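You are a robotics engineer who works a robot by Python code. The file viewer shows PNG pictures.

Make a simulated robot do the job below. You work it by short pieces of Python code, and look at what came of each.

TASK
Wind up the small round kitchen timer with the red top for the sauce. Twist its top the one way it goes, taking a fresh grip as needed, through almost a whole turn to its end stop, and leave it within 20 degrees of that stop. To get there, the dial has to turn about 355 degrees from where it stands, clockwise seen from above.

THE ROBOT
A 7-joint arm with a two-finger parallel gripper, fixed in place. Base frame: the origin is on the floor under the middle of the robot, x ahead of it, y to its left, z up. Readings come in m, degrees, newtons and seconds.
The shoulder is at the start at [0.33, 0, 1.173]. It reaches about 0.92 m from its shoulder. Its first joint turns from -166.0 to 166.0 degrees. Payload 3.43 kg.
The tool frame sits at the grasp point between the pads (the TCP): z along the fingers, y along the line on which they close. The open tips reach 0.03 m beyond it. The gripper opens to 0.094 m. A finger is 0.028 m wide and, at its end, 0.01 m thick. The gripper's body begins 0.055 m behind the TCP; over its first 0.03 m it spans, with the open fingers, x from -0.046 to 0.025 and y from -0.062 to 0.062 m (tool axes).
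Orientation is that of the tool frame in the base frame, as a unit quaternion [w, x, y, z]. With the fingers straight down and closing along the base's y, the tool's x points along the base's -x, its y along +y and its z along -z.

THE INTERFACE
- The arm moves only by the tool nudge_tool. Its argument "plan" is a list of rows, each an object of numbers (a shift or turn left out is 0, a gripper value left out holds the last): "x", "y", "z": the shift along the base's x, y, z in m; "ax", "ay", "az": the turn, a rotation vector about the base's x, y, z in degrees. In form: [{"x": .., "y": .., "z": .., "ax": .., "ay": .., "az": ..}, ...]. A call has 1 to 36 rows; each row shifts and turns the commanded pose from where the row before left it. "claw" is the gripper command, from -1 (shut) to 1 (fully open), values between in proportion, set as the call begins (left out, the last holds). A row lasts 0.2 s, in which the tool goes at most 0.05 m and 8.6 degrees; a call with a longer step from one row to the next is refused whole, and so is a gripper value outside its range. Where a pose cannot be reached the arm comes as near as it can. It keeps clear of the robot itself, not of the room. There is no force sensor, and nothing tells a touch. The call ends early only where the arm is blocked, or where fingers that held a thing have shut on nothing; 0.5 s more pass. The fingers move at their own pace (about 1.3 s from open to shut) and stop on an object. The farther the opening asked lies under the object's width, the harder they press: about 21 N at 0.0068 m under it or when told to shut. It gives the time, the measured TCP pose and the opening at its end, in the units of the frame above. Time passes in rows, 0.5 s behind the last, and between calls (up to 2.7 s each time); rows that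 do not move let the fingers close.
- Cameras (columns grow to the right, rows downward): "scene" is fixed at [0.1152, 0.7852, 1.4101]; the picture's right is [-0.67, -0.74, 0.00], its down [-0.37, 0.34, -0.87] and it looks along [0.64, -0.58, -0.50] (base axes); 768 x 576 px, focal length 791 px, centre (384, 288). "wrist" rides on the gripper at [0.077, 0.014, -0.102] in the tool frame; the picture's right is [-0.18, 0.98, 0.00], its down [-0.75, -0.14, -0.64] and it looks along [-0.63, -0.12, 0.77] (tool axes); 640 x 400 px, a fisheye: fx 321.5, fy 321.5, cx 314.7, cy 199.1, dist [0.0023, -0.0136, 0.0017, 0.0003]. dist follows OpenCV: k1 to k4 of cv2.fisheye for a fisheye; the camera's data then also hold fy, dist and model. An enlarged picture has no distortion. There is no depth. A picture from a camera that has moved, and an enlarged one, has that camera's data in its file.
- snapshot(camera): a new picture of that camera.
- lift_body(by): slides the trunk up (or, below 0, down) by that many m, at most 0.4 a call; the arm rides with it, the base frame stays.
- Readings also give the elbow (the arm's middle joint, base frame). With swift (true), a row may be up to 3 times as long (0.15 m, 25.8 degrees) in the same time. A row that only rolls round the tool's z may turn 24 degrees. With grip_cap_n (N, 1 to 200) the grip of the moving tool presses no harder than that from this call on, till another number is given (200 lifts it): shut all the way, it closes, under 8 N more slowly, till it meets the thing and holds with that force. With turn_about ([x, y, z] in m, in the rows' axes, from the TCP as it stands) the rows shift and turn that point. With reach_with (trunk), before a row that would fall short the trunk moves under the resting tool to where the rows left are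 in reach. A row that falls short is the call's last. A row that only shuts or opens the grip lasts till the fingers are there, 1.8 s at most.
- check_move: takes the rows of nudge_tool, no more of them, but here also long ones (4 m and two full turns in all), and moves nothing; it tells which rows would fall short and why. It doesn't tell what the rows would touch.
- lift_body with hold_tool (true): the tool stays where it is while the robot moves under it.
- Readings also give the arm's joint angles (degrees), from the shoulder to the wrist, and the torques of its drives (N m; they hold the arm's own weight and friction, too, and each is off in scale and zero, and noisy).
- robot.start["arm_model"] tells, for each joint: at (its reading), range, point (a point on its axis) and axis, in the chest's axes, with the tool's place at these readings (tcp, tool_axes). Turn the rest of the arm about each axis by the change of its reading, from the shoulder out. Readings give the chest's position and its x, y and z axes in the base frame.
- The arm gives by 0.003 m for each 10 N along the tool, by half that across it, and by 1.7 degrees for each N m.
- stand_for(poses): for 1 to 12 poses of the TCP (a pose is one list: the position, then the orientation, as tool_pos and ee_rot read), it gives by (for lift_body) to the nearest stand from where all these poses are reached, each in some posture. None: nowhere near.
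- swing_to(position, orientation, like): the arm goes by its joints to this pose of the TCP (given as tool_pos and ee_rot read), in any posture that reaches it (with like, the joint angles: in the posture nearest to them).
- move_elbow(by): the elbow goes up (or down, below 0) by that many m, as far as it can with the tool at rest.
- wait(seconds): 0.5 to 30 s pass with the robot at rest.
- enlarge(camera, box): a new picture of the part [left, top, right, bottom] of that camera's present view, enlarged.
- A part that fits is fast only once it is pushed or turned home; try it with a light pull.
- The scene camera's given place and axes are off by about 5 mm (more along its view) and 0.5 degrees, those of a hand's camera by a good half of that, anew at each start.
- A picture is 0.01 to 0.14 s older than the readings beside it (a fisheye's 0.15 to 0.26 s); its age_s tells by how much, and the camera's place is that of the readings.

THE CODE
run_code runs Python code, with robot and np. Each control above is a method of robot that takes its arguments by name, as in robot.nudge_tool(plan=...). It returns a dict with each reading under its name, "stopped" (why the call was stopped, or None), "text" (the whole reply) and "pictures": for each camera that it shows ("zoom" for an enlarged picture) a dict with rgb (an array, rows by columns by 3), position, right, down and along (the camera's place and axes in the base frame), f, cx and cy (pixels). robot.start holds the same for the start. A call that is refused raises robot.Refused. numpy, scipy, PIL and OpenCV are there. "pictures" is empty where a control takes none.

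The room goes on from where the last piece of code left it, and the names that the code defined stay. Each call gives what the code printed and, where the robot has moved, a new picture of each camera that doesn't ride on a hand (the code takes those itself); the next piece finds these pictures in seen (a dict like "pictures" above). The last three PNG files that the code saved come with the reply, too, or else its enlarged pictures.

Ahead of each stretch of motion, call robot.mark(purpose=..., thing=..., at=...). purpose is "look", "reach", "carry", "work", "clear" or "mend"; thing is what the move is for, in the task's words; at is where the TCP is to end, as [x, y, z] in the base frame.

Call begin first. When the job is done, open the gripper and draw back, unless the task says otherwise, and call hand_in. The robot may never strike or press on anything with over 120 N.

Request:
begin()

```text
The code runs in /workdir/runs/start0.
clock: 0.0
tool_pos: [0.5656, 0.3295, 1.169]
ee_rot: [0.0, 0.0, 1.0, 0.0]
width: 0.094
joint angles: [-104.4, 96.5, 63.6, 101.6, -102.7, -114.2, -1.5]
joint torques: [-0.21, 16.35, -7.67, -2.14, -0.77, -0.01, -0.06]
elbow: [0.2688, 0.3652, 1.2331]
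trunk travel left (down, up): [-0.368, 0.242]
chest position: [0.3304, 0.0012, 1.1737]
chest axes: [[1.0, 0.0, -0.0001], [0.0, 1.0, -0.0002], [0.0001, 0.0002, 1.0]]
at 0 s; pictures: scene
```

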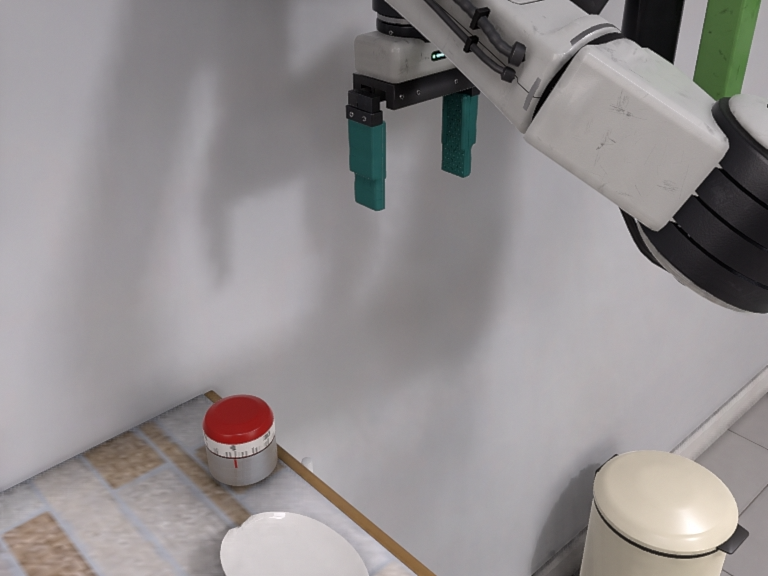

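```python
import json
from PIL import Image
print({k:(v if k not in('pictures',) else list(v.keys())) for k,v in robot.start.items()})
sc=robot.start['pictures']['scene']
print({k:v for k,v in sc.items() if k!='rgb'})
w=robot.snapshot(camera='wrist')
wp=w['pictures']['wrist']
print({k:v for k,v in wp.items() if k!='rgb'})
Image.fromarray(wp['rgb']).save('w0.png')
z=robot.enlarge(camera='scene',box=[176,380,304,500])
zp=z['pictures']['zoom']
print({k:v for k,v in zp.items() if k!='rgb'}, zp['rgb'].shape)
Image.fromarray(zp['rgb']).save('z0.png')
```

```text
{'stopped': None, 'text': 'clock: 0.0\ntool_pos: [0.5656, 0.3295, 1.169]\nee_rot: [0.0, 0.0, 1.0, 0.0]\nwidth: 0.094\njoint angles: [-104.4, 96.5, 63.6, 101.6, -102.7, -114.2, -1.5]\njoint torques: [-0.21, 16.35, -7.67, -2.14, -0.77, -0.01, -0.06]\nelbow: [0.2688, 0.3652, 1.2331]\ntrunk travel left (down, up): [-0.368, 0.242]\nchest position: [0.3304, 0.0012, 1.1737]\nchest axes: [[1.0, 0.0, -0.0001], [0.0, 1.0, -0.0002], [0.0001, 0.0002, 1.0]]', 'clock': 0.0, 'tool_pos': [0.5656, 0.3295, 1.169], 'ee_rot': [0.0, 0.0, 1.0, 0.0], 'width': 0.094, 'joint angles': [-104.4, 96.5, 63.6, 101.6, -102.7, -114.2, -1.5], 'joint torques': [-0.21, 16.35, -7.67, -2.14, -0.77, -0.01, -0.06], 'elbow': [0.2688, 0.3652, 1.2331], 'trunk travel left (down, up)': [-0.368, 0.242], 'chest position': [0.3304, 0.0012, 1.1737], 'chest axes': [[1.0, 0.0, -0.0001], [0.0, 1.0, -0.0002], [0.0001, 0.0002, 1.0]], 'pictures': ['scene', 'wrist'], 'arm_model': {'at': [-104.38, 96.51, 63.55, 101.59, -102.68, -114.25, -1.48], 'range': [[-164.0, 164.0], [-66.0, 124.0], [-147.0, 147.0], [2.0, 147.0], [-164.0, 164.0], [-115.0, 115.0], [-172.0, 172.0]], 'point': [[-0.0001, -0.0002, 0.1003], [-0.0001, -0.0002, 0.0003], [-0.0276, 0.1069, 0.0129], [-0.0587, 0.3634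, 0.0589], [0.0348, 0.3976, 0.1097], [0.2371, 0.3277, 0.2016], [0.2371, 0.3277, 0.1316]], 'axis': [[0.0001, 0.0002, -1.0], [0.9687, 0.2484, 0.0001], [-0.2468, 0.9624, 0.1134], [0.4063, 0.2091, -0.8895], [0.9114, -0.0235, 0.4108], [-0.0258, -0.9997, 0.0], [0.0002, 0.0, -1.0]], 'slides': [False, False, False, False, False, False, False], 'tcp': [0.2371, 0.3277, -0.0034], 'tool_axes': [[-1.0, 0.0, -0.0002], [0.0, 1.0, 0.0], [0.0002, 0.0, -1.0]]}}
{'position': array([0.1152, 0.7852, 1.4101]), 'right': array([-0.6743, -0.7384,  0.    ]), 'down': array([-0.3677,  0.3357, -0.8672]), 'along': array([ 0.6404, -0.5848, -0.4979]), 'f': 791.3, 'cx': 384.0, 'cy': 288.0, 'age_s': 0.067}
{'position': array([0.489 , 0.343 , 1.2714]), 'right': array([1.847e-01, 9.828e-01, 9.000e-04]), 'down': array([ 0.753 , -0.1421,  0.6425]), 'along': array([ 0.6316, -0.118 , -0.7663]), 'f': 321.5, 'cx': 314.7, 'cy': 199.1, 'fy': 321.5, 'dist': array([ 0.0023, -0.0136,  0.0017,  0.0003]), 'model': 'fisheye', 'age_s': 0.187}
{'position': array([0.1152, 0.7852, 1.4101]), 'right': array([-0.6743, -0.7384,  0.    ]), 'down': array([-0.3677,  0.3357, -0.8672]), 'along': array([ 0.6404, -0.5848, -0.4979]), 'f': 3798.1, 'cx': 1075.2, 'cy': -441.6, 'age_s': 0.067} (576, 768, 3)
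at 0 s; pictures: w0.png, z0.png
```

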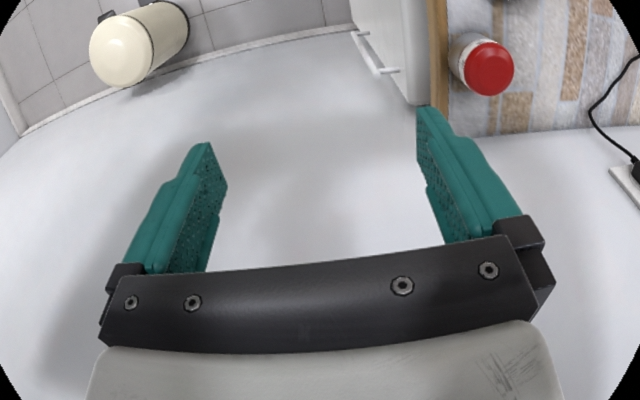

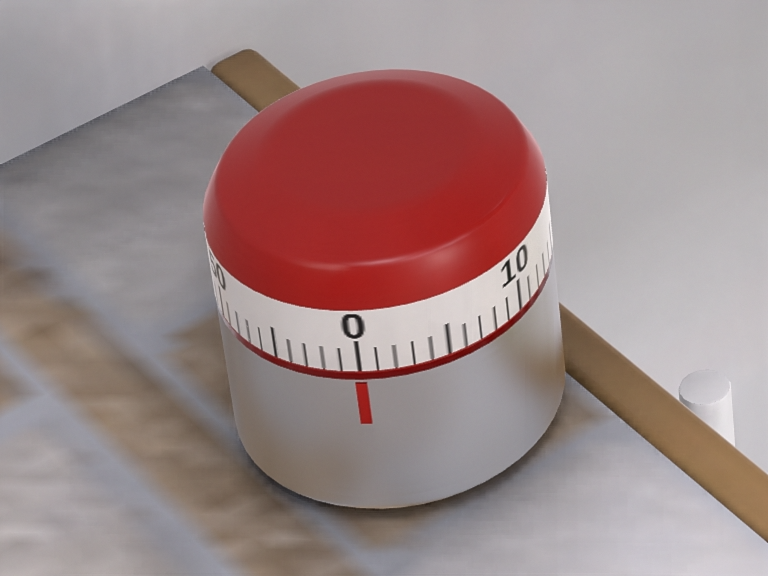

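```python
z=robot.enlarge(camera='wrist',box=[430,15,540,115])
zw=z['pictures']['zoom']
print({k:v for k,v in zw.items() if k!='rgb'}, zw['rgb'].shape)
Image.fromarray(zw['rgb']).save('zw0.png')
z=robot.enlarge(camera='wrist',box=[340,0,640,230])
zw2=z['pictures']['zoom']
print({k:v for k,v in zw2.items() if k!='rgb'}, zw2['rgb'].shape)
Image.fromarray(zw2['rgb']).save('zw1.png')
z=robot.enlarge(camera='scene',box=[320,70,510,220])
zg=z['pictures']['zoom']
print({k:v for k,v in zg.items() if k!='rgb'}, zg['rgb'].shape)
Image.fromarray(zg['rgb']).save('zg.png')
```

```text
{'position': array([0.489 , 0.343 , 1.2714]), 'right': array([1.847e-01, 9.828e-01, 9.000e-04]), 'down': array([ 0.753 , -0.1421,  0.6425]), 'along': array([ 0.6316, -0.118 , -0.7663]), 'f': 1043.3, 'cx': -401.0, 'cy': 891.1, 'age_s': 0.187} (640, 640, 3)
{'position': array([0.489 , 0.343 , 1.2714]), 'right': array([1.847e-01, 9.828e-01, 9.000e-04]), 'down': array([ 0.753 , -0.1421,  0.6425]), 'along': array([ 0.6316, -0.118 , -0.7663]), 'f': 278.1, 'cx': 43.3, 'cy': 596.4, 'age_s': 0.187} (640, 640, 3)
{'position': array([0.1152, 0.7852, 1.4101]), 'right': array([-0.6743, -0.7384,  0.    ]), 'down': array([-0.3677,  0.3357, -0.8672]), 'along': array([ 0.6404, -0.5848, -0.4979]), 'f': 3038.5, 'cx': 265.0, 'cy': 837.1, 'age_s': 0.067} (576, 768, 3)
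at 0 s; pictures: zw0.png, zw1.png, zg.png
```

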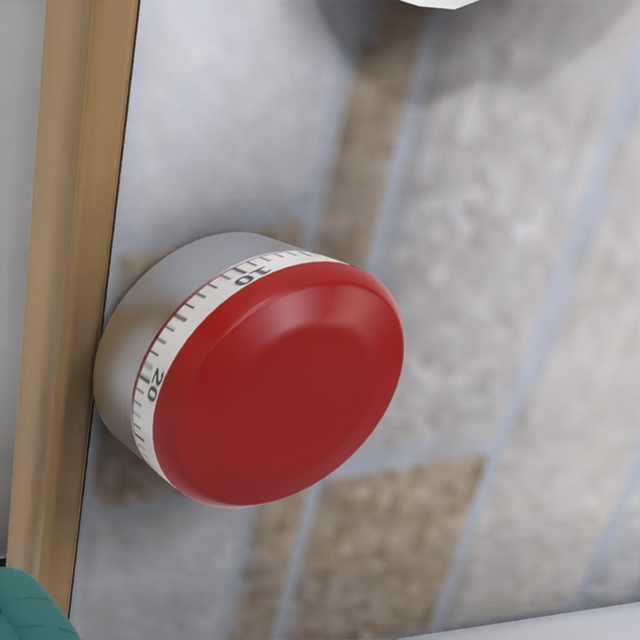

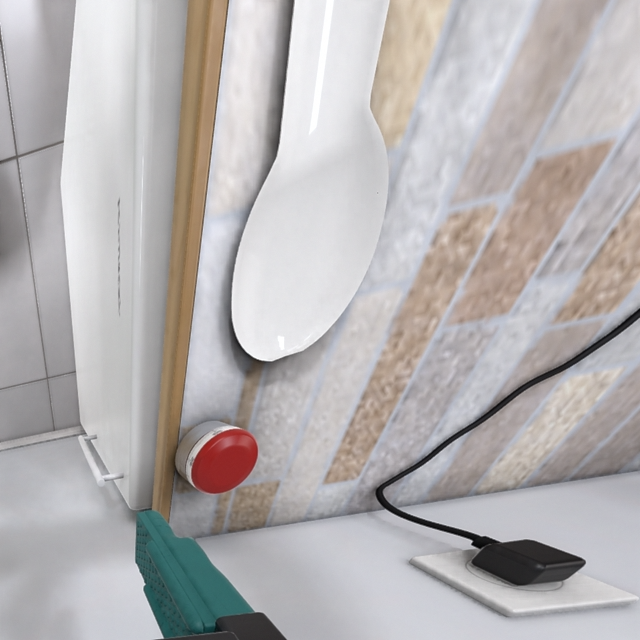

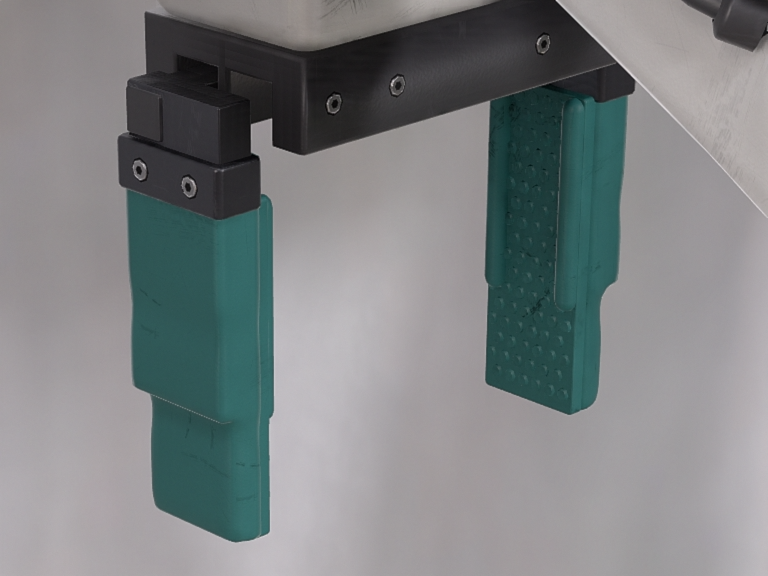

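```python
import cv2
from scipy.optimize import least_squares
from scipy import ndimage as ndi
def ray(c,u,v):
    d=c['along']+c['right']*(u-c['cx'])/c['f']+c['down']*(v-c['cy'])/c['f']
    return d/np.linalg.norm(d)
def proj(c,P):
    P=np.atleast_2d(P)-c['position']
    M=np.linalg.inv(np.array([c['right'],c['down'],c['along']]).T)
    q=P@M.T
    return np.stack([c['cx']+c['f']*q[:,0]/q[:,2],c['cy']+c['f']*q[:,1]/q[:,2]],1)
def tri(obs):
    A=np.zeros((3,3));b=np.zeros(3)
    for c,u,v in obs:
        d=ray(c,u,v);M=np.eye(3)-np.outer(d,d);A+=M;b+=M@c['position']
    P=np.linalg.solve(A,b)
    return P,[np.linalg.norm(np.cross(P-c['position'],ray(c,u,v))) for c,u,v in obs]
def onz(c,u,v,z):
    d=ray(c,u,v);return c['position']+d*(z-c['position'][2])/d[2]
print('10 label',tri([(zp,515,265),(zw,252,277)]))
print('top centre',tri([(zp,374,153),(zw,300,402)]))
def redmask(im):
    im=im.astype(float)
    m=(im[...,0]>1.6*im[...,1])&(im[...,0]>1.6*im[...,2])&(im[...,0]>60)
    return m
def bandtop(c):
    im=c['rgb'];m=redmask(im)
    m=ndi.binary_opening(m,iterations=5)
    l,n=ndi.label(m);s=ndi.sum(m,l,range(1,n+1));m=ndi.binary_fill_holes(l==np.argmax(s)+1)
    cs,_=cv2.findContours(m.astype(np.uint8),cv2.RETR_EXTERNAL,cv2.CHAIN_APPROX_NONE)
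    return cs[0][:,0,:].astype(float),m
cs,ms=bandtop(zp);cw,mw=bandtop(zw)
ps=cs[(cs[:,1]>245-(cs[:,0]-205)*45/345)]
pw=cw[((cw[:,0]-175)*(262-487)-(cw[:,1]-487)*(335-175)>600)]
print(len(ps),len(pw))
def res(p):
    r=[]
    for c,pts in((zp,ps),(zw,pw)):
        for u,v in pts[::4]:
            P=onz(c,u,v,p[2]);r.append(np.hypot(P[0]-p[0],P[1]-p[1])-p[3])
    return np.array(r)*1000
s=least_squares(res,[0.6,0.5,0.95,0.033]);print(s.x,np.std(s.fun))
fit=s.x
def circ(x,y,z,r):
    t=np.linspace(0,2*np.pi,120);return np.stack([x+r*np.cos(t),y+r*np.sin(t),z+0*t],1)
for nm,c,pts in(('a.png',zp,ps),('b.png',zw,pw)):
    im=c['rgb'].copy()
    for dz,col in((0,(0,255,0)),(-0.014,(0,0,255)),(-0.045,(255,255,0)),(0.006,(0,255,255))):
        cv2.polylines(im,[proj(c,circ(fit[0],fit[1],fit[2]+dz,fit[3])).round().astype(np.int32)],True,col,1)
    for u,v in pts[::6]: cv2.circle(im,(int(u),int(v)),1,(0,0,0),-1)
    Image.fromarray(im).save(nm)
# finger tips check
tp=np.array(robot.start['tool_pos'])
for sy in(1,-1):
  for sx in(1,-1):
    print(sy,sx,proj(zg,tp+[sx*0.012,sy*0.047,-0.03]))
```

```text
10 label (array([0.57292045, 0.50226524, 0.95934457]), [np.float64(0.0011538935715045106), np.float64(0.0011538935715047014)])
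top centre (array([0.60141079, 0.51282202, 0.97421697]), [np.float64(0.00026155094073634173), np.float64(0.00026155094073638375)])
359 293
[0.60251835 0.51197774 0.96510494 0.03275377] 0.8235135519193367
1 1 [[219.63266648 510.07058711]]
1 -1 [[293.67453246 543.34544887]]
-1 1 [[513.97426895 402.60314732]]
-1 -1 [[588.65538952 430.97337764]]
at 0 s; pictures: a.png, b.png
```

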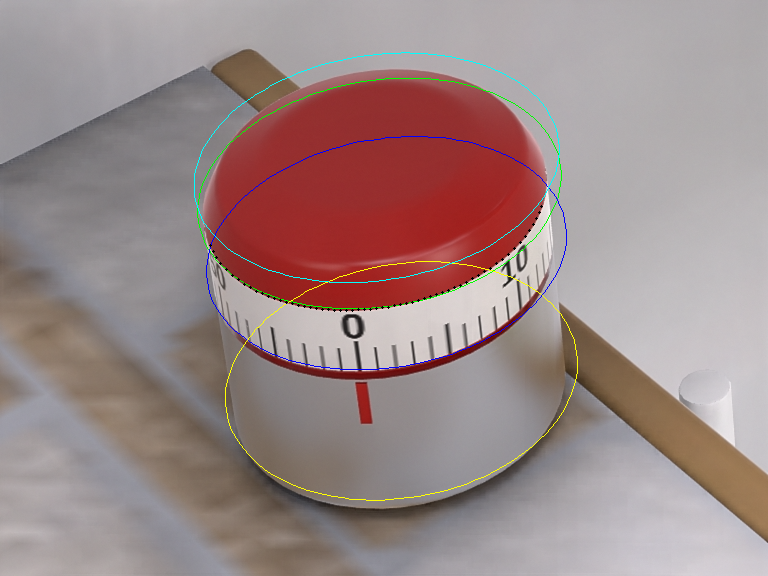

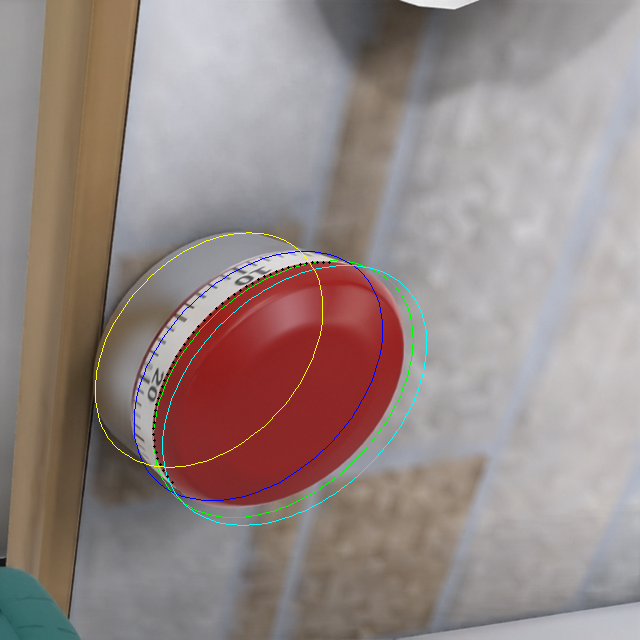

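```python
for zc in (0.915,0.92):
    print(zc,'scene wall',[onz(sc,u,v,zc).round(4) for u,v in((0,491),(100,443),(205,393))])
    print('wrist wall',[onz(zw2,u,v,zc).round(4) for u,v in((200,536),(370,511),(638,472))])
    print('edge',[onz(zw,u,v,zc).round(4) for u,v in((137,2),(72,600))])
z=robot.enlarge(camera='wrist',box=[150,120,250,220]);fl=z['pictures']['zoom'];Image.fromarray(fl['rgb']).save('fl.png')
z=robot.enlarge(camera='wrist',box=[395,90,495,190]);fr=z['pictures']['zoom'];Image.fromarray(fr['rgb']).save('fr.png')
for nm,c,sy in(('fl',fl,-1),('fr',fr,1)):
    print(nm,{k:c[k] for k in('f','cx','cy')})
    for sx in(1,-1): print(sx,proj(c,tp+[sx*0.014,sy*0.047,-0.03]))
z=robot.enlarge(camera='scene',box=[330,0,630,225]);Image.fromarray(z['pictures']['zoom']['rgb']).save('g2.png')
```

```text
0.915 scene wall [array([0.7154, 0.6887, 0.915 ]), array([0.716 , 0.5969, 0.915 ]), array([0.7162, 0.4837, 0.915 ])]
wrist wall [array([0.7142, 0.5267, 0.915 ]), array([0.7176, 0.743 , 0.915 ]), array([0.7227, 1.0367, 0.915 ])]
edge [array([0.5121, 0.4814, 0.915 ]), array([0.6795, 0.4815, 0.915 ])]
0.92 scene wall [array([0.7093, 0.6897, 0.92  ]), array([0.71  , 0.5988, 0.92  ]), array([0.7102, 0.4868, 0.92  ])]
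wrist wall [array([0.7111, 0.5241, 0.92  ]), array([0.7144, 0.7373, 0.92  ]), array([0.7194, 1.027 , 0.92  ])]
edge [array([0.5118, 0.4794, 0.92  ]), array([0.6768, 0.4795, 0.92  ])]
fl {'f': 1721.7, 'cx': 991.4, 'cy': 496.4}
1 [[546.53064388 410.73068966]]
-1 [[433.31192976 155.44615738]]
fr {'f': 1584.6, 'cx': -404.4, 'cy': 659.0}
1 [[102.96131312 437.69865035]]
-1 [[108.63158214 165.3441232 ]]
at 0 s; pictures: fl.png, fr.png, g2.png
```

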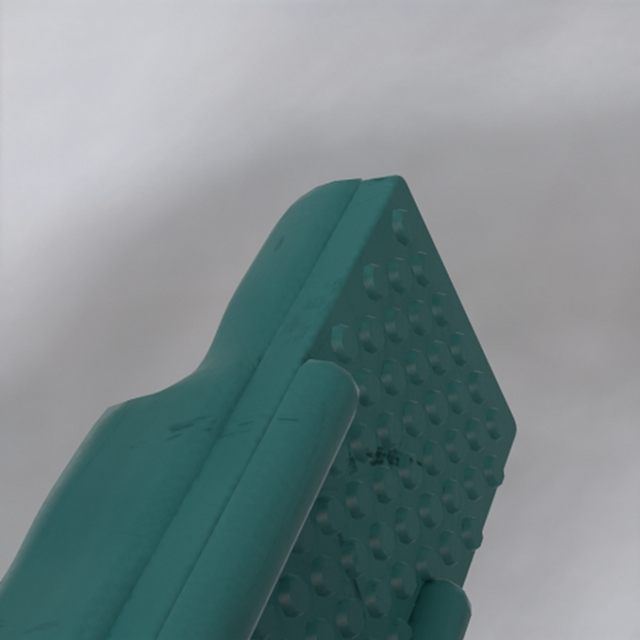

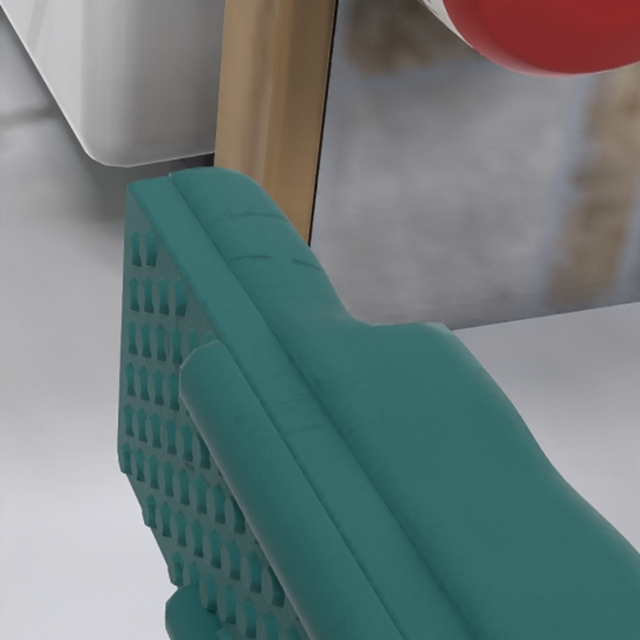

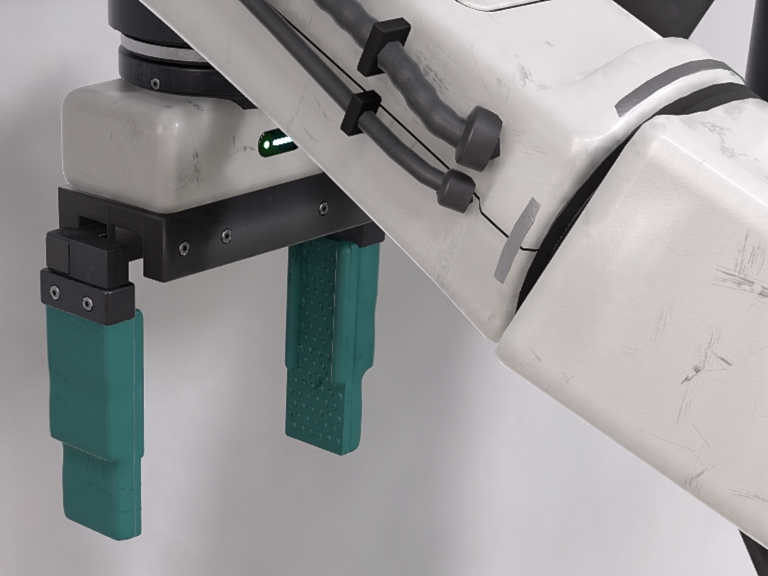

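```python
tgt=np.array([0.601,0.512,1.035])
d=tgt-tp
r=robot.check_move(plan=[dict(x=d[0],y=d[1],z=d[2],az=89),dict(z=-0.052),dict(az=-89),dict(az=-89),dict(az=89),dict(az=89),dict(az=-89),dict(az=-89),dict(z=0.1)])
print(r['text'])
from scipy.spatial.transform import Rotation as Rot
def q2R(q): return Rot.from_quat([q[1],q[2],q[3],q[0]])
def R2q(R): q=R.as_quat();return [q[3],q[0],q[1],q[2]]
R0=q2R([0,0,1,0])
print(robot.stand_for(poses=[[0.601,0.512,0.983]+list(map(float,R2q(Rot.from_euler('z',a,degrees=True)*R0))) for a in(89,0,-89)]))
```

```text
every row is in reach
{'stopped': None, 'text': 'by: 0.0', 'by': 0.0, 'pictures': {}}
at 0 s; pictures: scene
```

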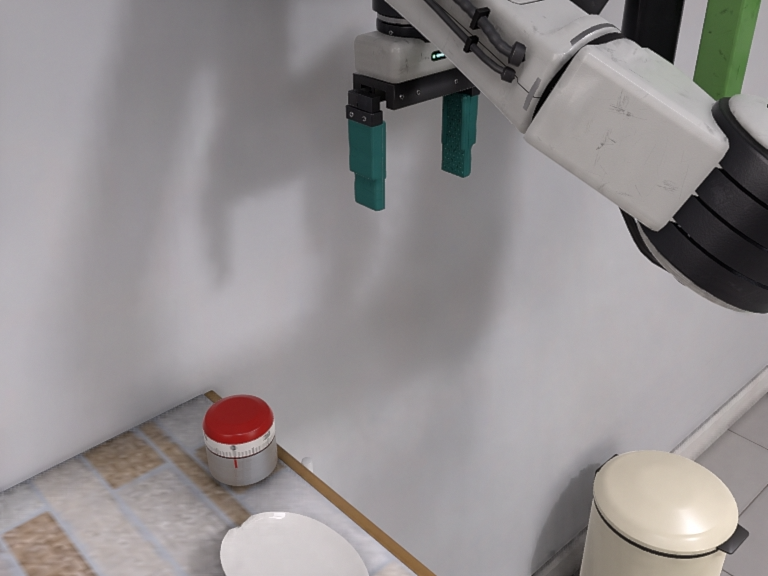

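```python
def onx(c,u,v,x):
    d=ray(c,u,v);return c['position']+d*(x-c['position'][0])/d[0]
print('socket',[onx(zw2,u,v,0.714).round(3) for u,v in((410,560),(510,615),(638,600))])
def ease(n):
    t=np.linspace(0,1,n+1);s=t*t*(3-2*t);return np.diff(s)
robot.mark(purpose='reach',thing='red top of the kitchen timer',at=[0.601,0.512,1.035])
n=16
e=ease(n)
t=np.linspace(0,1,n+1);sz=np.diff((t*t*(3-2*t))**1.4)
plan=[dict(x=float(d[0]*a),y=float(d[1]*a),z=float(d[2]*b),az=float(89*a)) for a,b in zip(e,sz)]
r=robot.nudge_tool(plan=plan,claw=1)
print(r['text'])
r1=r
w1=robot.snapshot(camera='wrist')['pictures']['wrist'];Image.fromarray(w1['rgb']).save('w1.png')
```

```text
socket [array([0.714, 0.69 , 1.025]), array([0.714, 0.688, 1.108]), array([0.714, 0.773, 1.107])]
clock: 3.8
tool_pos: [0.6016, 0.512, 1.0337]
ee_rot: [-0.002, -0.7, 0.714, -0.002]
width: 0.094
joint angles: [-99.8, 97.8, 90.8, 69.3, -97.8, -92.1, -58.5]
joint torques: [-0.34, 21.21, -8.61, -1.38, -0.84, 0.12, -0.11]
elbow: [0.3048, 0.3677, 1.2235]
joints allow a turn about the tool's z of: [230.0, -110.0]
trunk travel left (down, up): [-0.368, 0.242]
chest position: [0.3304, 0.0012, 1.174]
chest axes: [[1.0, 0.0, -0.0001], [0.0, 1.0, -0.0002], [0.0001, 0.0002, 1.0]]
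at 4 s; pictures: scene, w1.png
```

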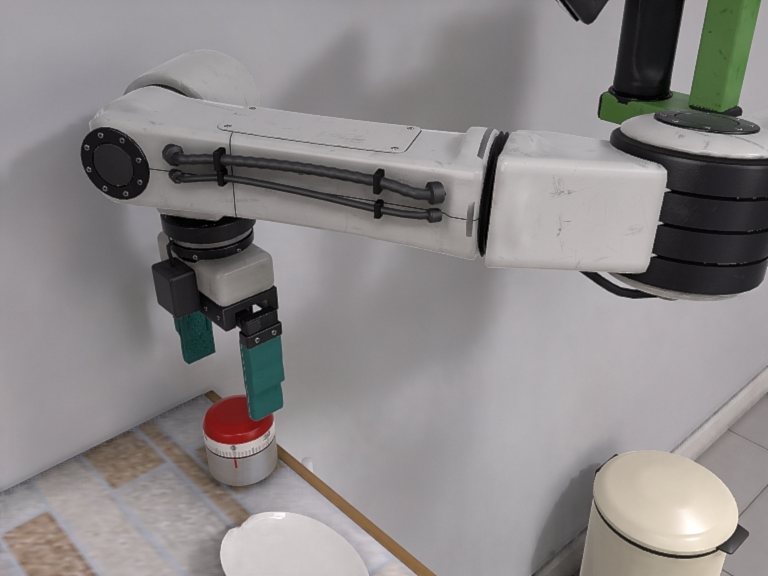

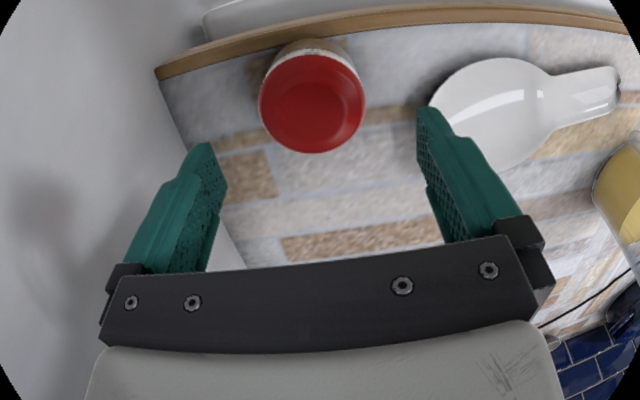

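```python
zw1=robot.enlarge(camera='wrist',box=[240,25,385,170])['pictures']['zoom'];Image.fromarray(zw1['rgb']).save('zw1.png')
zs1=robot.enlarge(camera='scene',box=[140,320,366,490])['pictures']['zoom'];Image.fromarray(zs1['rgb']).save('zs1.png')
zs1b=robot.enlarge(camera='scene',box=[110,200,350,380])['pictures']['zoom'];Image.fromarray(zs1b['rgb']).save('zs1b.png')
for c in(zw1,zs1):print({k:v for k,v in c.items() if k!='rgb'})
R1=q2R(r1['ee_rot']);p1=np.array(r1['tool_pos'])
for sy in(1,-1):
  for sx in(1,-1):
    print(sy,sx,proj(zs1,p1+R1.apply([sx*0.014,sy*0.047,0.03])))
```

```text
{'position': array([0.5849, 0.4339, 1.1365]), 'right': array([-9.794e-01,  2.023e-01, -1.000e-04]), 'down': array([0.1556, 0.7536, 0.6386]), 'along': array([ 0.1293,  0.6253, -0.7695]), 'f': 1221.2, 'cx': 329.6, 'cy': 750.6, 'age_s': 0.175}
{'position': array([0.1152, 0.7852, 1.4101]), 'right': array([-0.6743, -0.7384,  0.    ]), 'down': array([-0.3677,  0.3357, -0.8672]), 'along': array([ 0.6404, -0.5848, -0.4979]), 'f': 2681.0, 'cx': 827.9, 'cy': -108.4, 'age_s': 0.088}
1 1 [[479.46724297 281.82363702]]
1 -1 [[381.87519254 331.013363  ]]
-1 1 [[276.07820196 115.82923592]]
-1 -1 [[182.41815503 156.89203172]]
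at 4 s; pictures: zw1.png, zs1.png, zs1b.png
```

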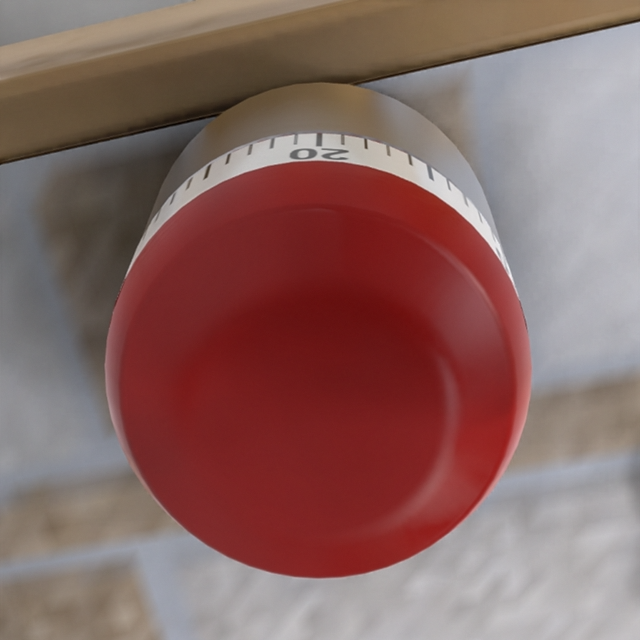

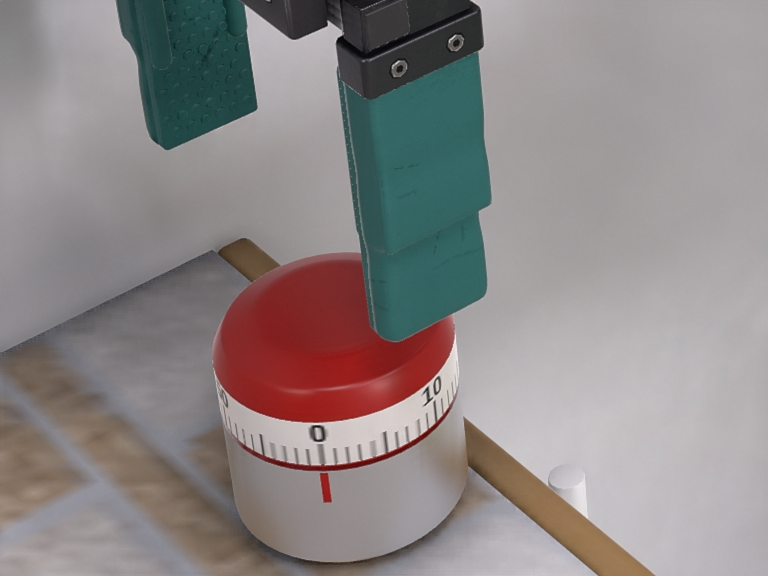

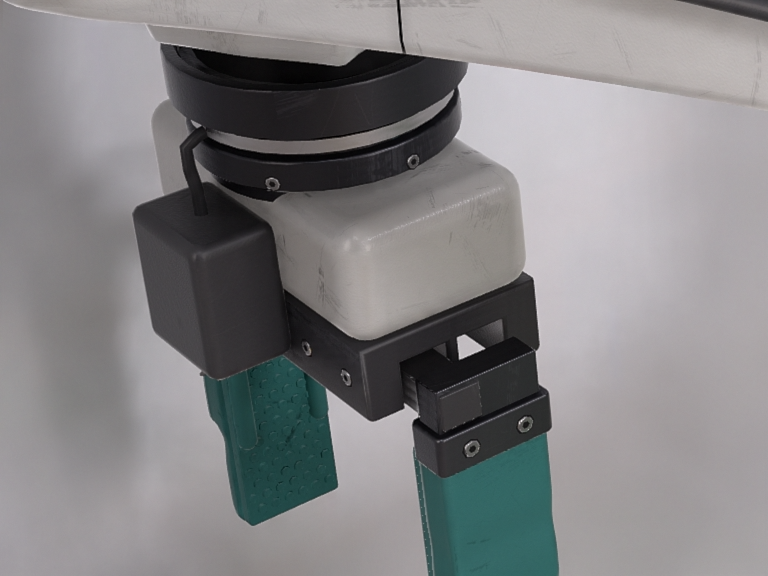

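```python
p0=tp.copy()
def adj(c,kind,P,Rt=None):
    c=dict(c)
    if kind=='s':
        dR=Rot.from_rotvec(P[3:6]);dt=P[0:3]
    else:
        dR=Rot.from_rotvec(Rt.apply(P[9:12]));dt=Rt.apply(P[6:9])
    c['position']=c['position']+dt
    for k in('right','down','along'):c[k]=dR.apply(c[k])
    return c
def onzv(c,pts,z):
    D=c['along']+np.outer((pts[:,0]-c['cx'])/c['f'],c['right'])+np.outer((pts[:,1]-c['cy'])/c['f'],c['down'])
    return c['position']+D*((z-c['position'][2])/D[:,2])[:,None]
cw1,_=bandtop(zw1);pw1=cw1[cw1[:,1]<270]
fing=[(fl,'w',p0,R0,1,-1,402,177),(fl,'w',p0,R0,-1,-1,516,428),(fr,'w',p0,R0,1,1,128,184),(fr,'w',p0,R0,-1,1,118,462),
 (zg,'s',p0,R0,-1,-1,486,382),(zg,'s',p0,R0,1,-1,573,414),(zg,'s',p0,R0,1,1,270,533),
 (zs1,'s',p1,R1,1,-1,257,108),(zs1,'s',p1,R1,-1,-1,167,150),(zs1,'s',p1,R1,-1,1,370,325)]
ticks=[(zp,'s',R0,0,359,371),(zp,'s',R0,5,450,354),(zp,'s',R0,10,522,307),(zp,'s',R0,-5,277,356),
 (zw,'w',R0,10,233,267),(zw,'w',R0,15,175,315),(zw,'w',R0,20,139,376),
 (zw1,'w',R1,20,319,133),(zw1,'w',R1,15,428,166),(zw1,'w',R1,25,210,165)]
sil=[(zp,'s',R0,204,225),(zp,'s',R0,549,185),(zw1,'w',R1,121,288),(zw1,'w',R1,519,296),(zw,'w',R0,345,262),(zw,'w',R0,172,485)]
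def resb(P,v=False):
    x,y,zt,R,zb,a0,hw,hy,hz=P[12:21]
    out=[P[0:3]/0.005,P[3:6]/np.radians(0.5),P[6:9]/0.003,P[9:12]/np.radians(0.3),[(hw-0.014)/0.001,(hy-0.0475)/0.0015,(hz-0.03)/0.0007]]
    for c,k,p,Rt,sx,sy,u,vv in fing:
        cc=adj(c,k,P,Rt);X=p+Rt.apply([sx*hw,sy*hy,hz])
        out.append((proj(cc,X)[0]-[u,vv])/4)
    for c,k,Rt,m,u,vv in ticks:
        cc=adj(c,k,P,Rt);a=a0+np.radians(6*m)
        out.append((proj(cc,[x+R*np.cos(a),y+R*np.sin(a),zb])[0]-[u,vv])/2.5)
    for c,k,Rt,pts in((zp,'s',R0,ps),(zw,'w',R0,pw),(zw1,'w',R1,pw1)):
        cc=adj(c,k,P,Rt);X=onzv(cc,pts[::25],zt)
        out.append((np.hypot(X[:,0]-x,X[:,1]-y)-R)/0.0006)
    for c,k,Rt,u,vv in sil:
        cc=adj(c,k,P,Rt);dd=ray(cc,u,vv)[:2];dd/=np.linalg.norm(dd);q=np.array([x,y])-cc['position'][:2]
        out.append([(abs(dd[0]*q[1]-dd[1]*q[0])-R)/0.0004])
    if v:
        for o in out:print(np.round(o,1))
    return np.concatenate(out)
P0=np.r_[np.zeros(12),0.601,0.512,0.963,0.031,0.949,np.radians(140),0.014,0.0475,0.03]
s=least_squares(resb,P0,x_scale=0.001);PB=s.x
print(PB.round(4),np.degrees(PB[17]));print(np.sqrt(np.diag(np.linalg.inv(s.jac.T@s.jac))).round(4));_=resb(PB,True)
cs_=adj(zp,'s',PB);cw_=adj(zw1,'w',PB,R1)
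x,y,zt,R,zb=PB[12:17]
for nm,c in(('a.png',cs_),('b.png',cw_)):
    im=c['rgb'].copy()
    for zz,rr,col in((zt,R,(0,255,0)),(zb,R,(0,0,255)),(zb-0.034,R,(255,255,0)),(zt+0.006,R-0.001,(0,255,255)),(zt+0.014,R*0.7,(255,255,255))):
        cv2.polylines(im,[proj(c,circ(x,y,zz,rr)).round().astype(np.int32)],True,col,1)
    Image.fromarray(im).save(nm)
```

```text
[ 3.0000e-04 -3.9000e-03  3.0000e-04  5.7000e-03  3.5000e-03 -5.5000e-03
 -1.9000e-03  1.1000e-03  6.7000e-03  9.4000e-03 -1.5000e-03 -4.2000e-03
  6.0170e-01  5.0780e-01  9.5930e-01  3.1100e-02  9.4490e-01  2.4168e+00
  1.3500e-02  4.7100e-02  2.9600e-02] 138.47243490823186
[0.0028 0.003  0.0032 0.0038 0.0044 0.0042 0.0007 0.0006 0.001  0.0029
 0.003  0.0028 0.0003 0.0003 0.001  0.0002 0.001  0.0062 0.0002 0.0003
 0.0007]
[ 0.1 -0.8  0.1]
[ 0.7  0.4 -0.6]
[-0.6  0.4  2.2]
[ 1.8 -0.3 -0.8]
[-0.5 -0.3 -0.5]
[-0.1 -0.6]
[0.4 0.1]
[0.4 0.1]
[ 0.5 -1.2]
[-0.   0.5]
[-0.7  0.4]
[ 0.7 -0.6]
[-1.1 -0.1]
[-1.2 -0.6]
[-1.8 -0.7]
[ 0.5 -0.1]
[ 0.3 -0.2]
[-0.4  1.1]
[-0.2  0.1]
[0.3 0.2]
[-0.  -0.2]
[0.2 0. ]
[-0.2  0.4]
[0.5 0.3]
[-0.6  0.4]
[ 0.   0.3  0.3  0.3  0.5  0.3  0.3  0.1  0.1 -0.3 -0.3 -0.2 -0.3 -0.6
 -0.6]
[-0.2 -0.  -0.  -0.1 -0.   0.1 -0.1  0.1 -0.3 -0.1 -0.4 -0.4]
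[ 0.3  0.1  0.2  0.1  0.1 -0.  -0.2 -0.2 -0.3 -0.   0.2  0.1  0.1  0.1
  0.1  0.1]
[0.1]
[0.3]
[-0.4]
[0.1]
[0.]
[-0.3]
at 4 s; pictures: a.png, b.png
```

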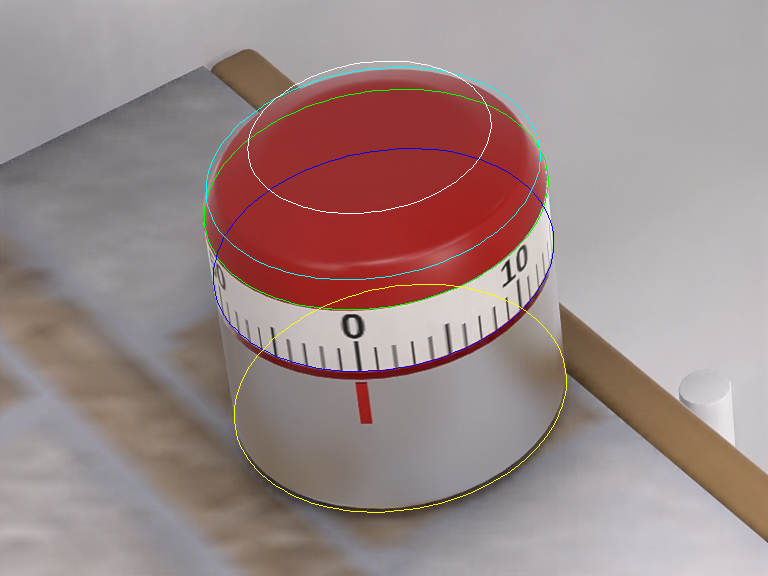

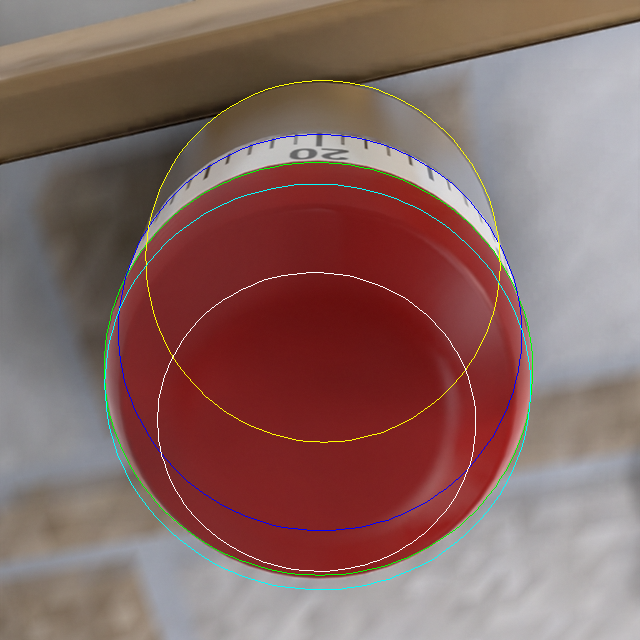

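```python
C=np.array([0.6017,0.5078,0.978])
robot.mark(purpose='reach',thing='red top of the kitchen timer',at=C.tolist())
d=C-p1
plan=[dict(x=float(d[0]*a),y=float(d[1]*a),z=float(d[2]*a)) for a in ease(6)]
r2=robot.nudge_tool(plan=plan)
print(r2['text'])
R2=q2R(r2['ee_rot']);p2=np.array(r2['tool_pos'])
zw2_=robot.enlarge(camera='wrist',box=[180,40,470,300])['pictures']['zoom']
zs2=robot.enlarge(camera='scene',box=[150,360,336,500])['pictures']['zoom']
def overlay(c,nm,xy=None):
    im=c['rgb'].copy()
    xx,yy=xy if xy is not None else PB[12:14]
    for zz,col in((PB[14],(0,255,0)),(PB[16],(0,0,255))):
        for u,v in proj(c,circ(xx,yy,zz,PB[15])): cv2.circle(im,(int(round(u)),int(round(v))),1,col,-1)
    Image.fromarray(im).save(nm)
overlay(adj(zw2_,'w',PB,R2),'a.png');overlay(adj(zs2,'s',PB),'b.png')
```

```text
clock: 5.2
tool_pos: [0.6029, 0.5058, 0.9795]
ee_rot: [-0.001, -0.7, 0.714, -0.002]
width: 0.094
joint angles: [-100.1, 93.8, 93.9, 71.4, -95.1, -87.6, -59.9]
joint torques: [-0.19, 20.78, -8.31, -0.82, -0.88, 0.06, -0.07]
elbow: [0.2995, 0.3694, 1.1955]
joints allow a turn about the tool's z of: [230.0, -110.0]
trunk travel left (down, up): [-0.368, 0.242]
chest position: [0.3305, 0.0012, 1.1741]
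chest axes: [[1.0, 0.0, -0.0001], [0.0, 1.0, -0.0002], [0.0001, 0.0002, 1.0]]
at 5 s; pictures: scene, a.png, b.png
```

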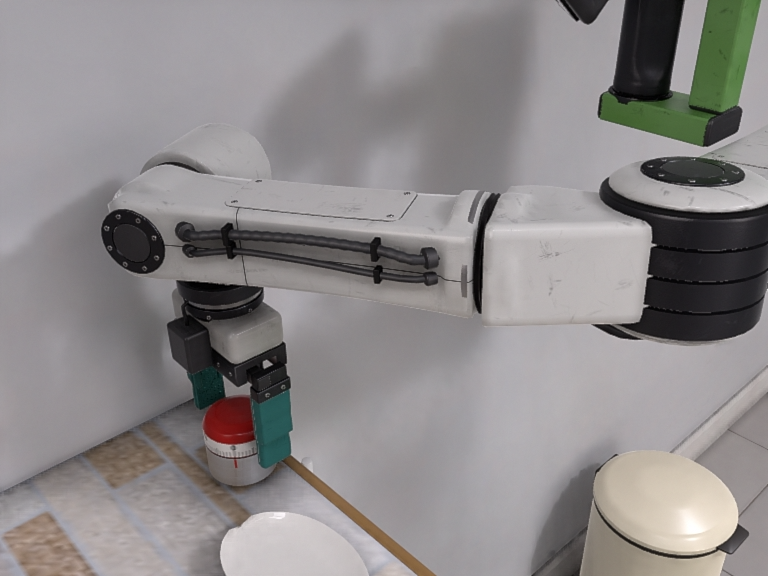

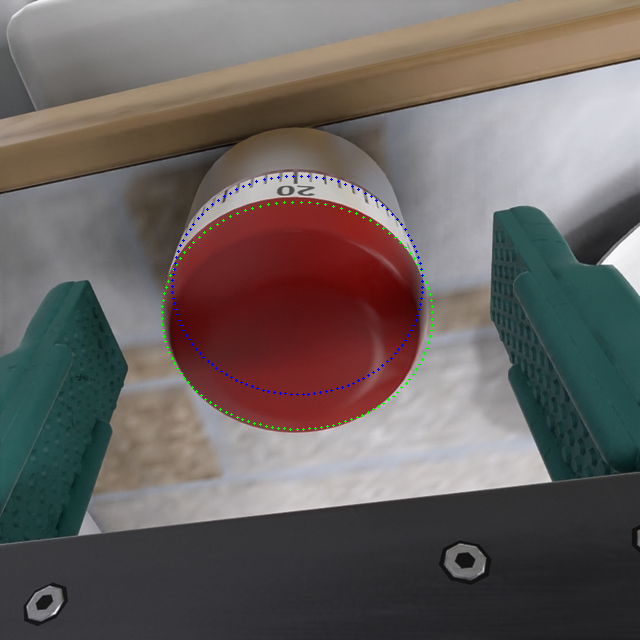

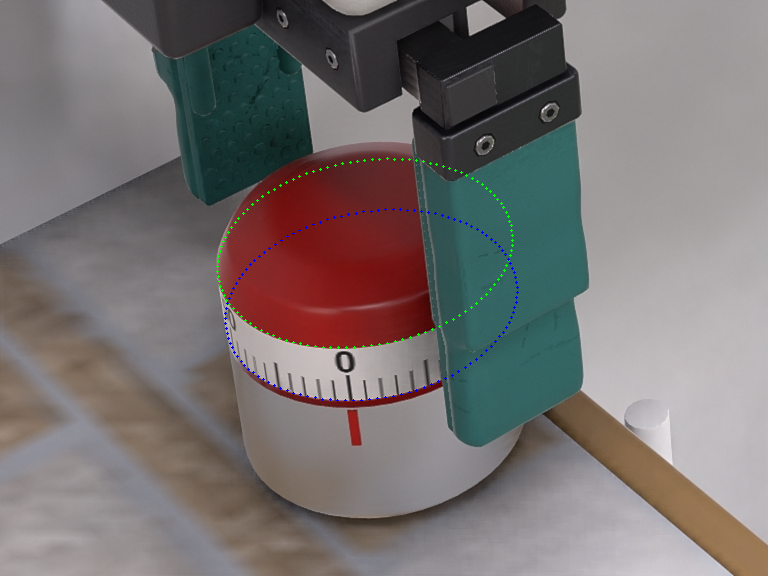

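```python
def centre_from_wrist(c,Rt,zt=None):
    cc=adj(c,'w',PB,Rt);ct,_=bandtop(c)
    top=ct[:,1].min();h=ct[:,1].max()-top
    pts=ct[ct[:,1]<top+0.25*h]
    def f(p):
        X=onzv(cc,pts,PB[14] if zt is None else zt);return (np.hypot(X[:,0]-p[0],X[:,1]-p[1])-PB[15])*1000
    s=least_squares(f,PB[12:14]);return s.x,np.std(s.fun)
c2,sd=centre_from_wrist(zw2_,R2);print(c2,sd,c2-p2[:2])
# forward kinematics as an independent reading
am=robot.start['arm_model']
def fk(r):
    q=np.array(r['joint angles'])-np.array(am['at']);p=np.array(am['tcp'])
    for i in range(6,-1,-1):
        o=np.array(am['point'][i]);p=o+Rot.from_rotvec(np.radians(q[i])*np.array(am['axis'][i])).apply(p-o)
    return p+np.array(r['chest position'])
for r in(robot.start,r1,r2):print(fk(r).round(4),r['tool_pos'])
cc=adj(zs2,'s',PB)
for sy in(1,-1):
  for sx in(1,-1):
    print(sy,sx,proj(cc,p2+R2.apply([sx*PB[18],sy*PB[19],PB[20]])))
```

```text
[0.60201413 0.50693987] 0.15371113561078134 [-0.00088587  0.00113987]
[0.5675 0.3289 1.17  ] [0.5656, 0.3295, 1.169]
[0.6021 0.5116 1.0359] [0.6016, 0.512, 1.0337]
[0.6035 0.5065 0.9807] [0.6029, 0.5058, 0.9795]
1 1 [[552.59832745 358.49565308]]
1 -1 [[444.3185095  418.39776817]]
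-1 1 [[311.81789008 148.83672084]]
-1 -1 [[207.5138103  199.27128027]]
at 5 s; pictures: none, as the robot has not moved
```

```python
C=np.array([0.602,0.507,0.9785])
robot.mark(purpose='reach',thing='red top of the kitchen timer',at=C.tolist())
r3=robot.nudge_tool(plan=[dict(x=-0.0008,y=0.001,z=-0.0008),dict(x=0),dict(x=0),dict(x=0)],claw=-1)
print(r3['text'])
def look(tag):
    a=robot.enlarge(camera='scene',box=[176,380,304,500])['pictures']['zoom'];Image.fromarray(a['rgb']).save(f's_{tag}.png')
    b=robot.enlarge(camera='wrist',box=[180,40,470,300])['pictures']['zoom'];Image.fromarray(b['rgb']).save(f'w_{tag}.png')
    return a,b
s3,w3=look('3')
if 0.055<r3['width']<0.066:
    robot.mark(purpose='work',thing='red top of the kitchen timer',at=C.tolist())
    r4=robot.nudge_tool(plan=[dict(az=-a) for a in(4,8,8,4)])
    print(r4['text'])
    s4,w4=look('4')
```

```text
clock: 6.8
tool_pos: [0.6013, 0.5078, 0.9786]
ee_rot: [-0.002, -0.7, 0.715, -0.002]
width: 0.0609
joint angles: [-100.1, 93.7, 93.9, 71.2, -95.0, -87.7, -59.7]
joint torques: [-0.15, 20.15, -8.18, -1.58, -0.82, 0.04, -0.01]
elbow: [0.3011, 0.3701, 1.1929]
joints allow a turn about the tool's z of: [230.0, -110.0]
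trunk travel left (down, up): [-0.368, 0.242]
chest position: [0.3304, 0.0012, 1.1741]
chest axes: [[1.0, 0.0, -0.0001], [0.0, 1.0, -0.0002], [0.0001, 0.0002, 1.0]]
clock: 8.4
tool_pos: [0.6021, 0.5055, 0.979]
ee_rot: [0.002, -0.537, 0.844, 0.0]
width: 0.0609
joint angles: [-100.4, 93.1, 93.0, 71.7, -93.9, -87.9, -36.1]
joint torques: [-0.51, 21.74, -8.96, -0.99, -1.05, -0.02, -0.06]
elbow: [0.2999, 0.371, 1.1888]
joints allow a turn about the tool's z of: [200.0, -130.0]
trunk travel left (down, up): [-0.368, 0.242]
chest position: [0.329, -0.0003, 1.1737]
chest axes: [[1.0, 0.0, -0.0002], [0.0, 1.0, -0.0002], [0.0002, 0.0002, 1.0]]
at 8 s; pictures: scene, w_3.png, s_4.png, w_4.png
```

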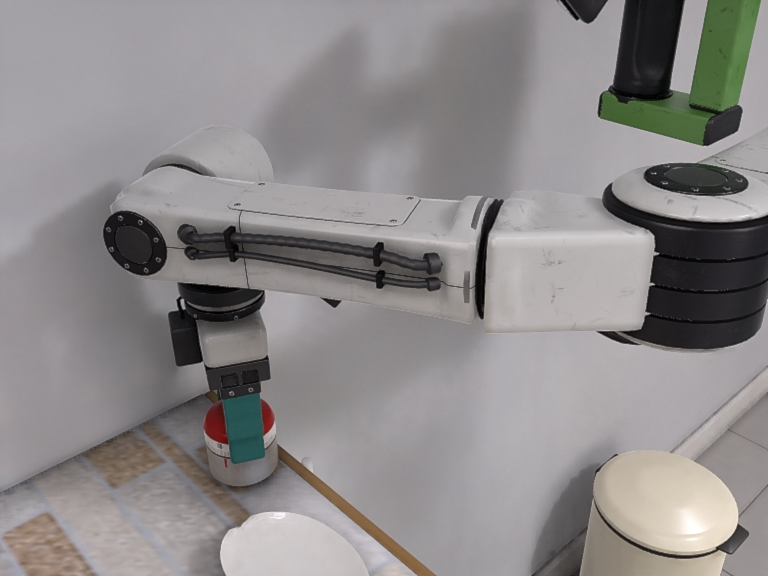

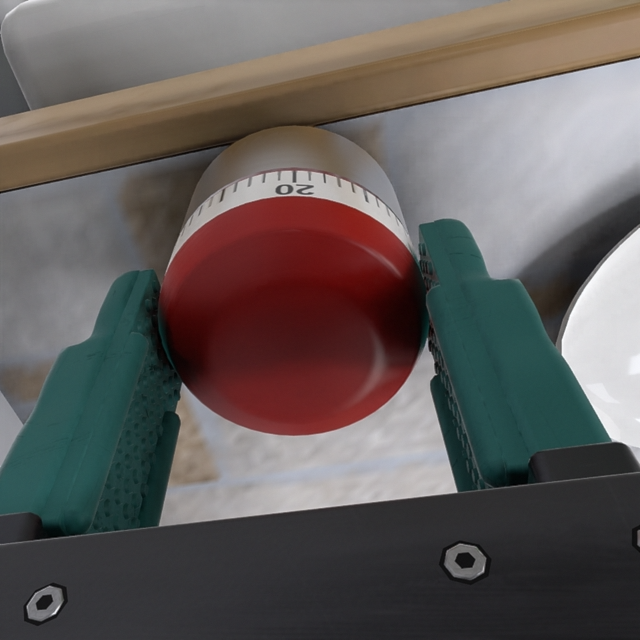

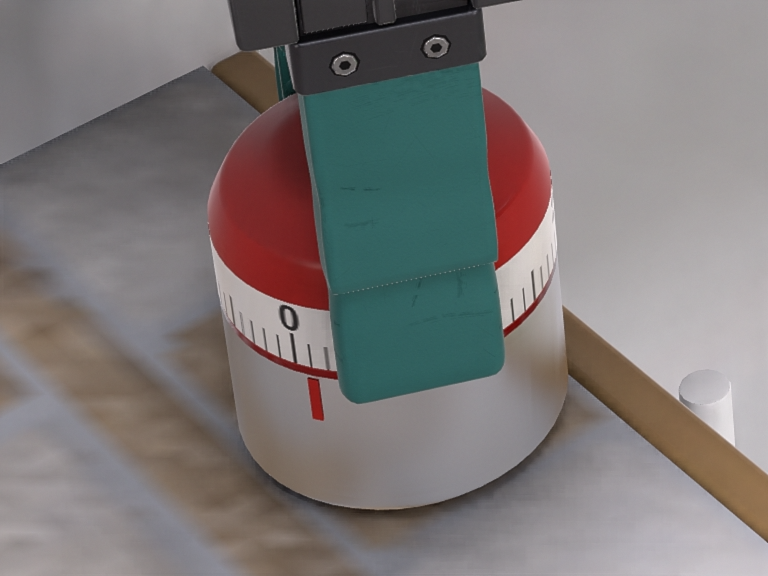

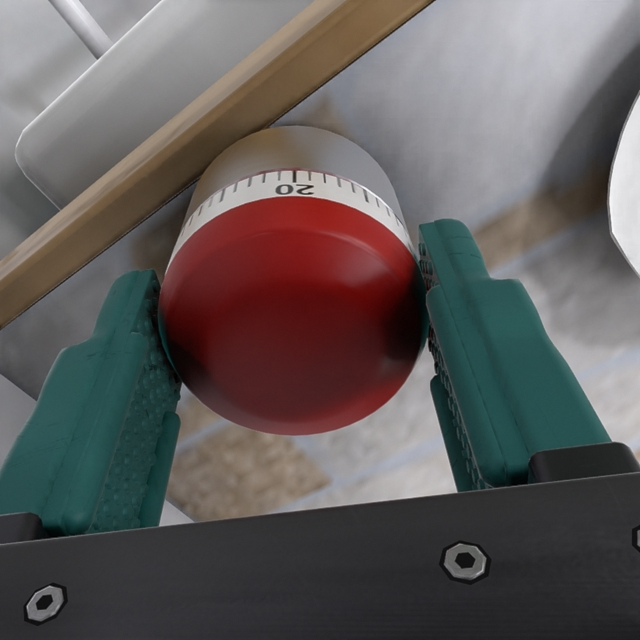

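```python
robot.mark(purpose='work',thing='red top of the kitchen timer',at=[0.602,0.507,0.976])
r5=robot.nudge_tool(plan=[dict(z=-0.0015),dict(z=-0.0015),dict(az=-2),dict(az=-4),dict(az=-4)])
print(r5['text'])
s5,w5=look('5')
```

```text
clock: 9.9
tool_pos: [0.602, 0.5058, 0.9788]
ee_rot: [-0.002, -0.462, 0.887, -0.002]
width: 0.0609
joint angles: [-100.2, 92.6, 92.4, 71.1, -93.4, -88.8, -25.9]
joint torques: [-1.53, 19.7, -7.74, -1.65, -0.52, 0.1, -0.03]
elbow: [0.2995, 0.3701, 1.1908]
joints allow a turn about the tool's z of: [190.0, -140.0]
trunk travel left (down, up): [-0.368, 0.242]
chest position: [0.3289, -0.0004, 1.1738]
chest axes: [[1.0, 0.0, -0.0001], [0.0, 1.0, -0.0001], [0.0001, 0.0001, 1.0]]
at 10 s; pictures: scene, s_5.png, w_5.png
```

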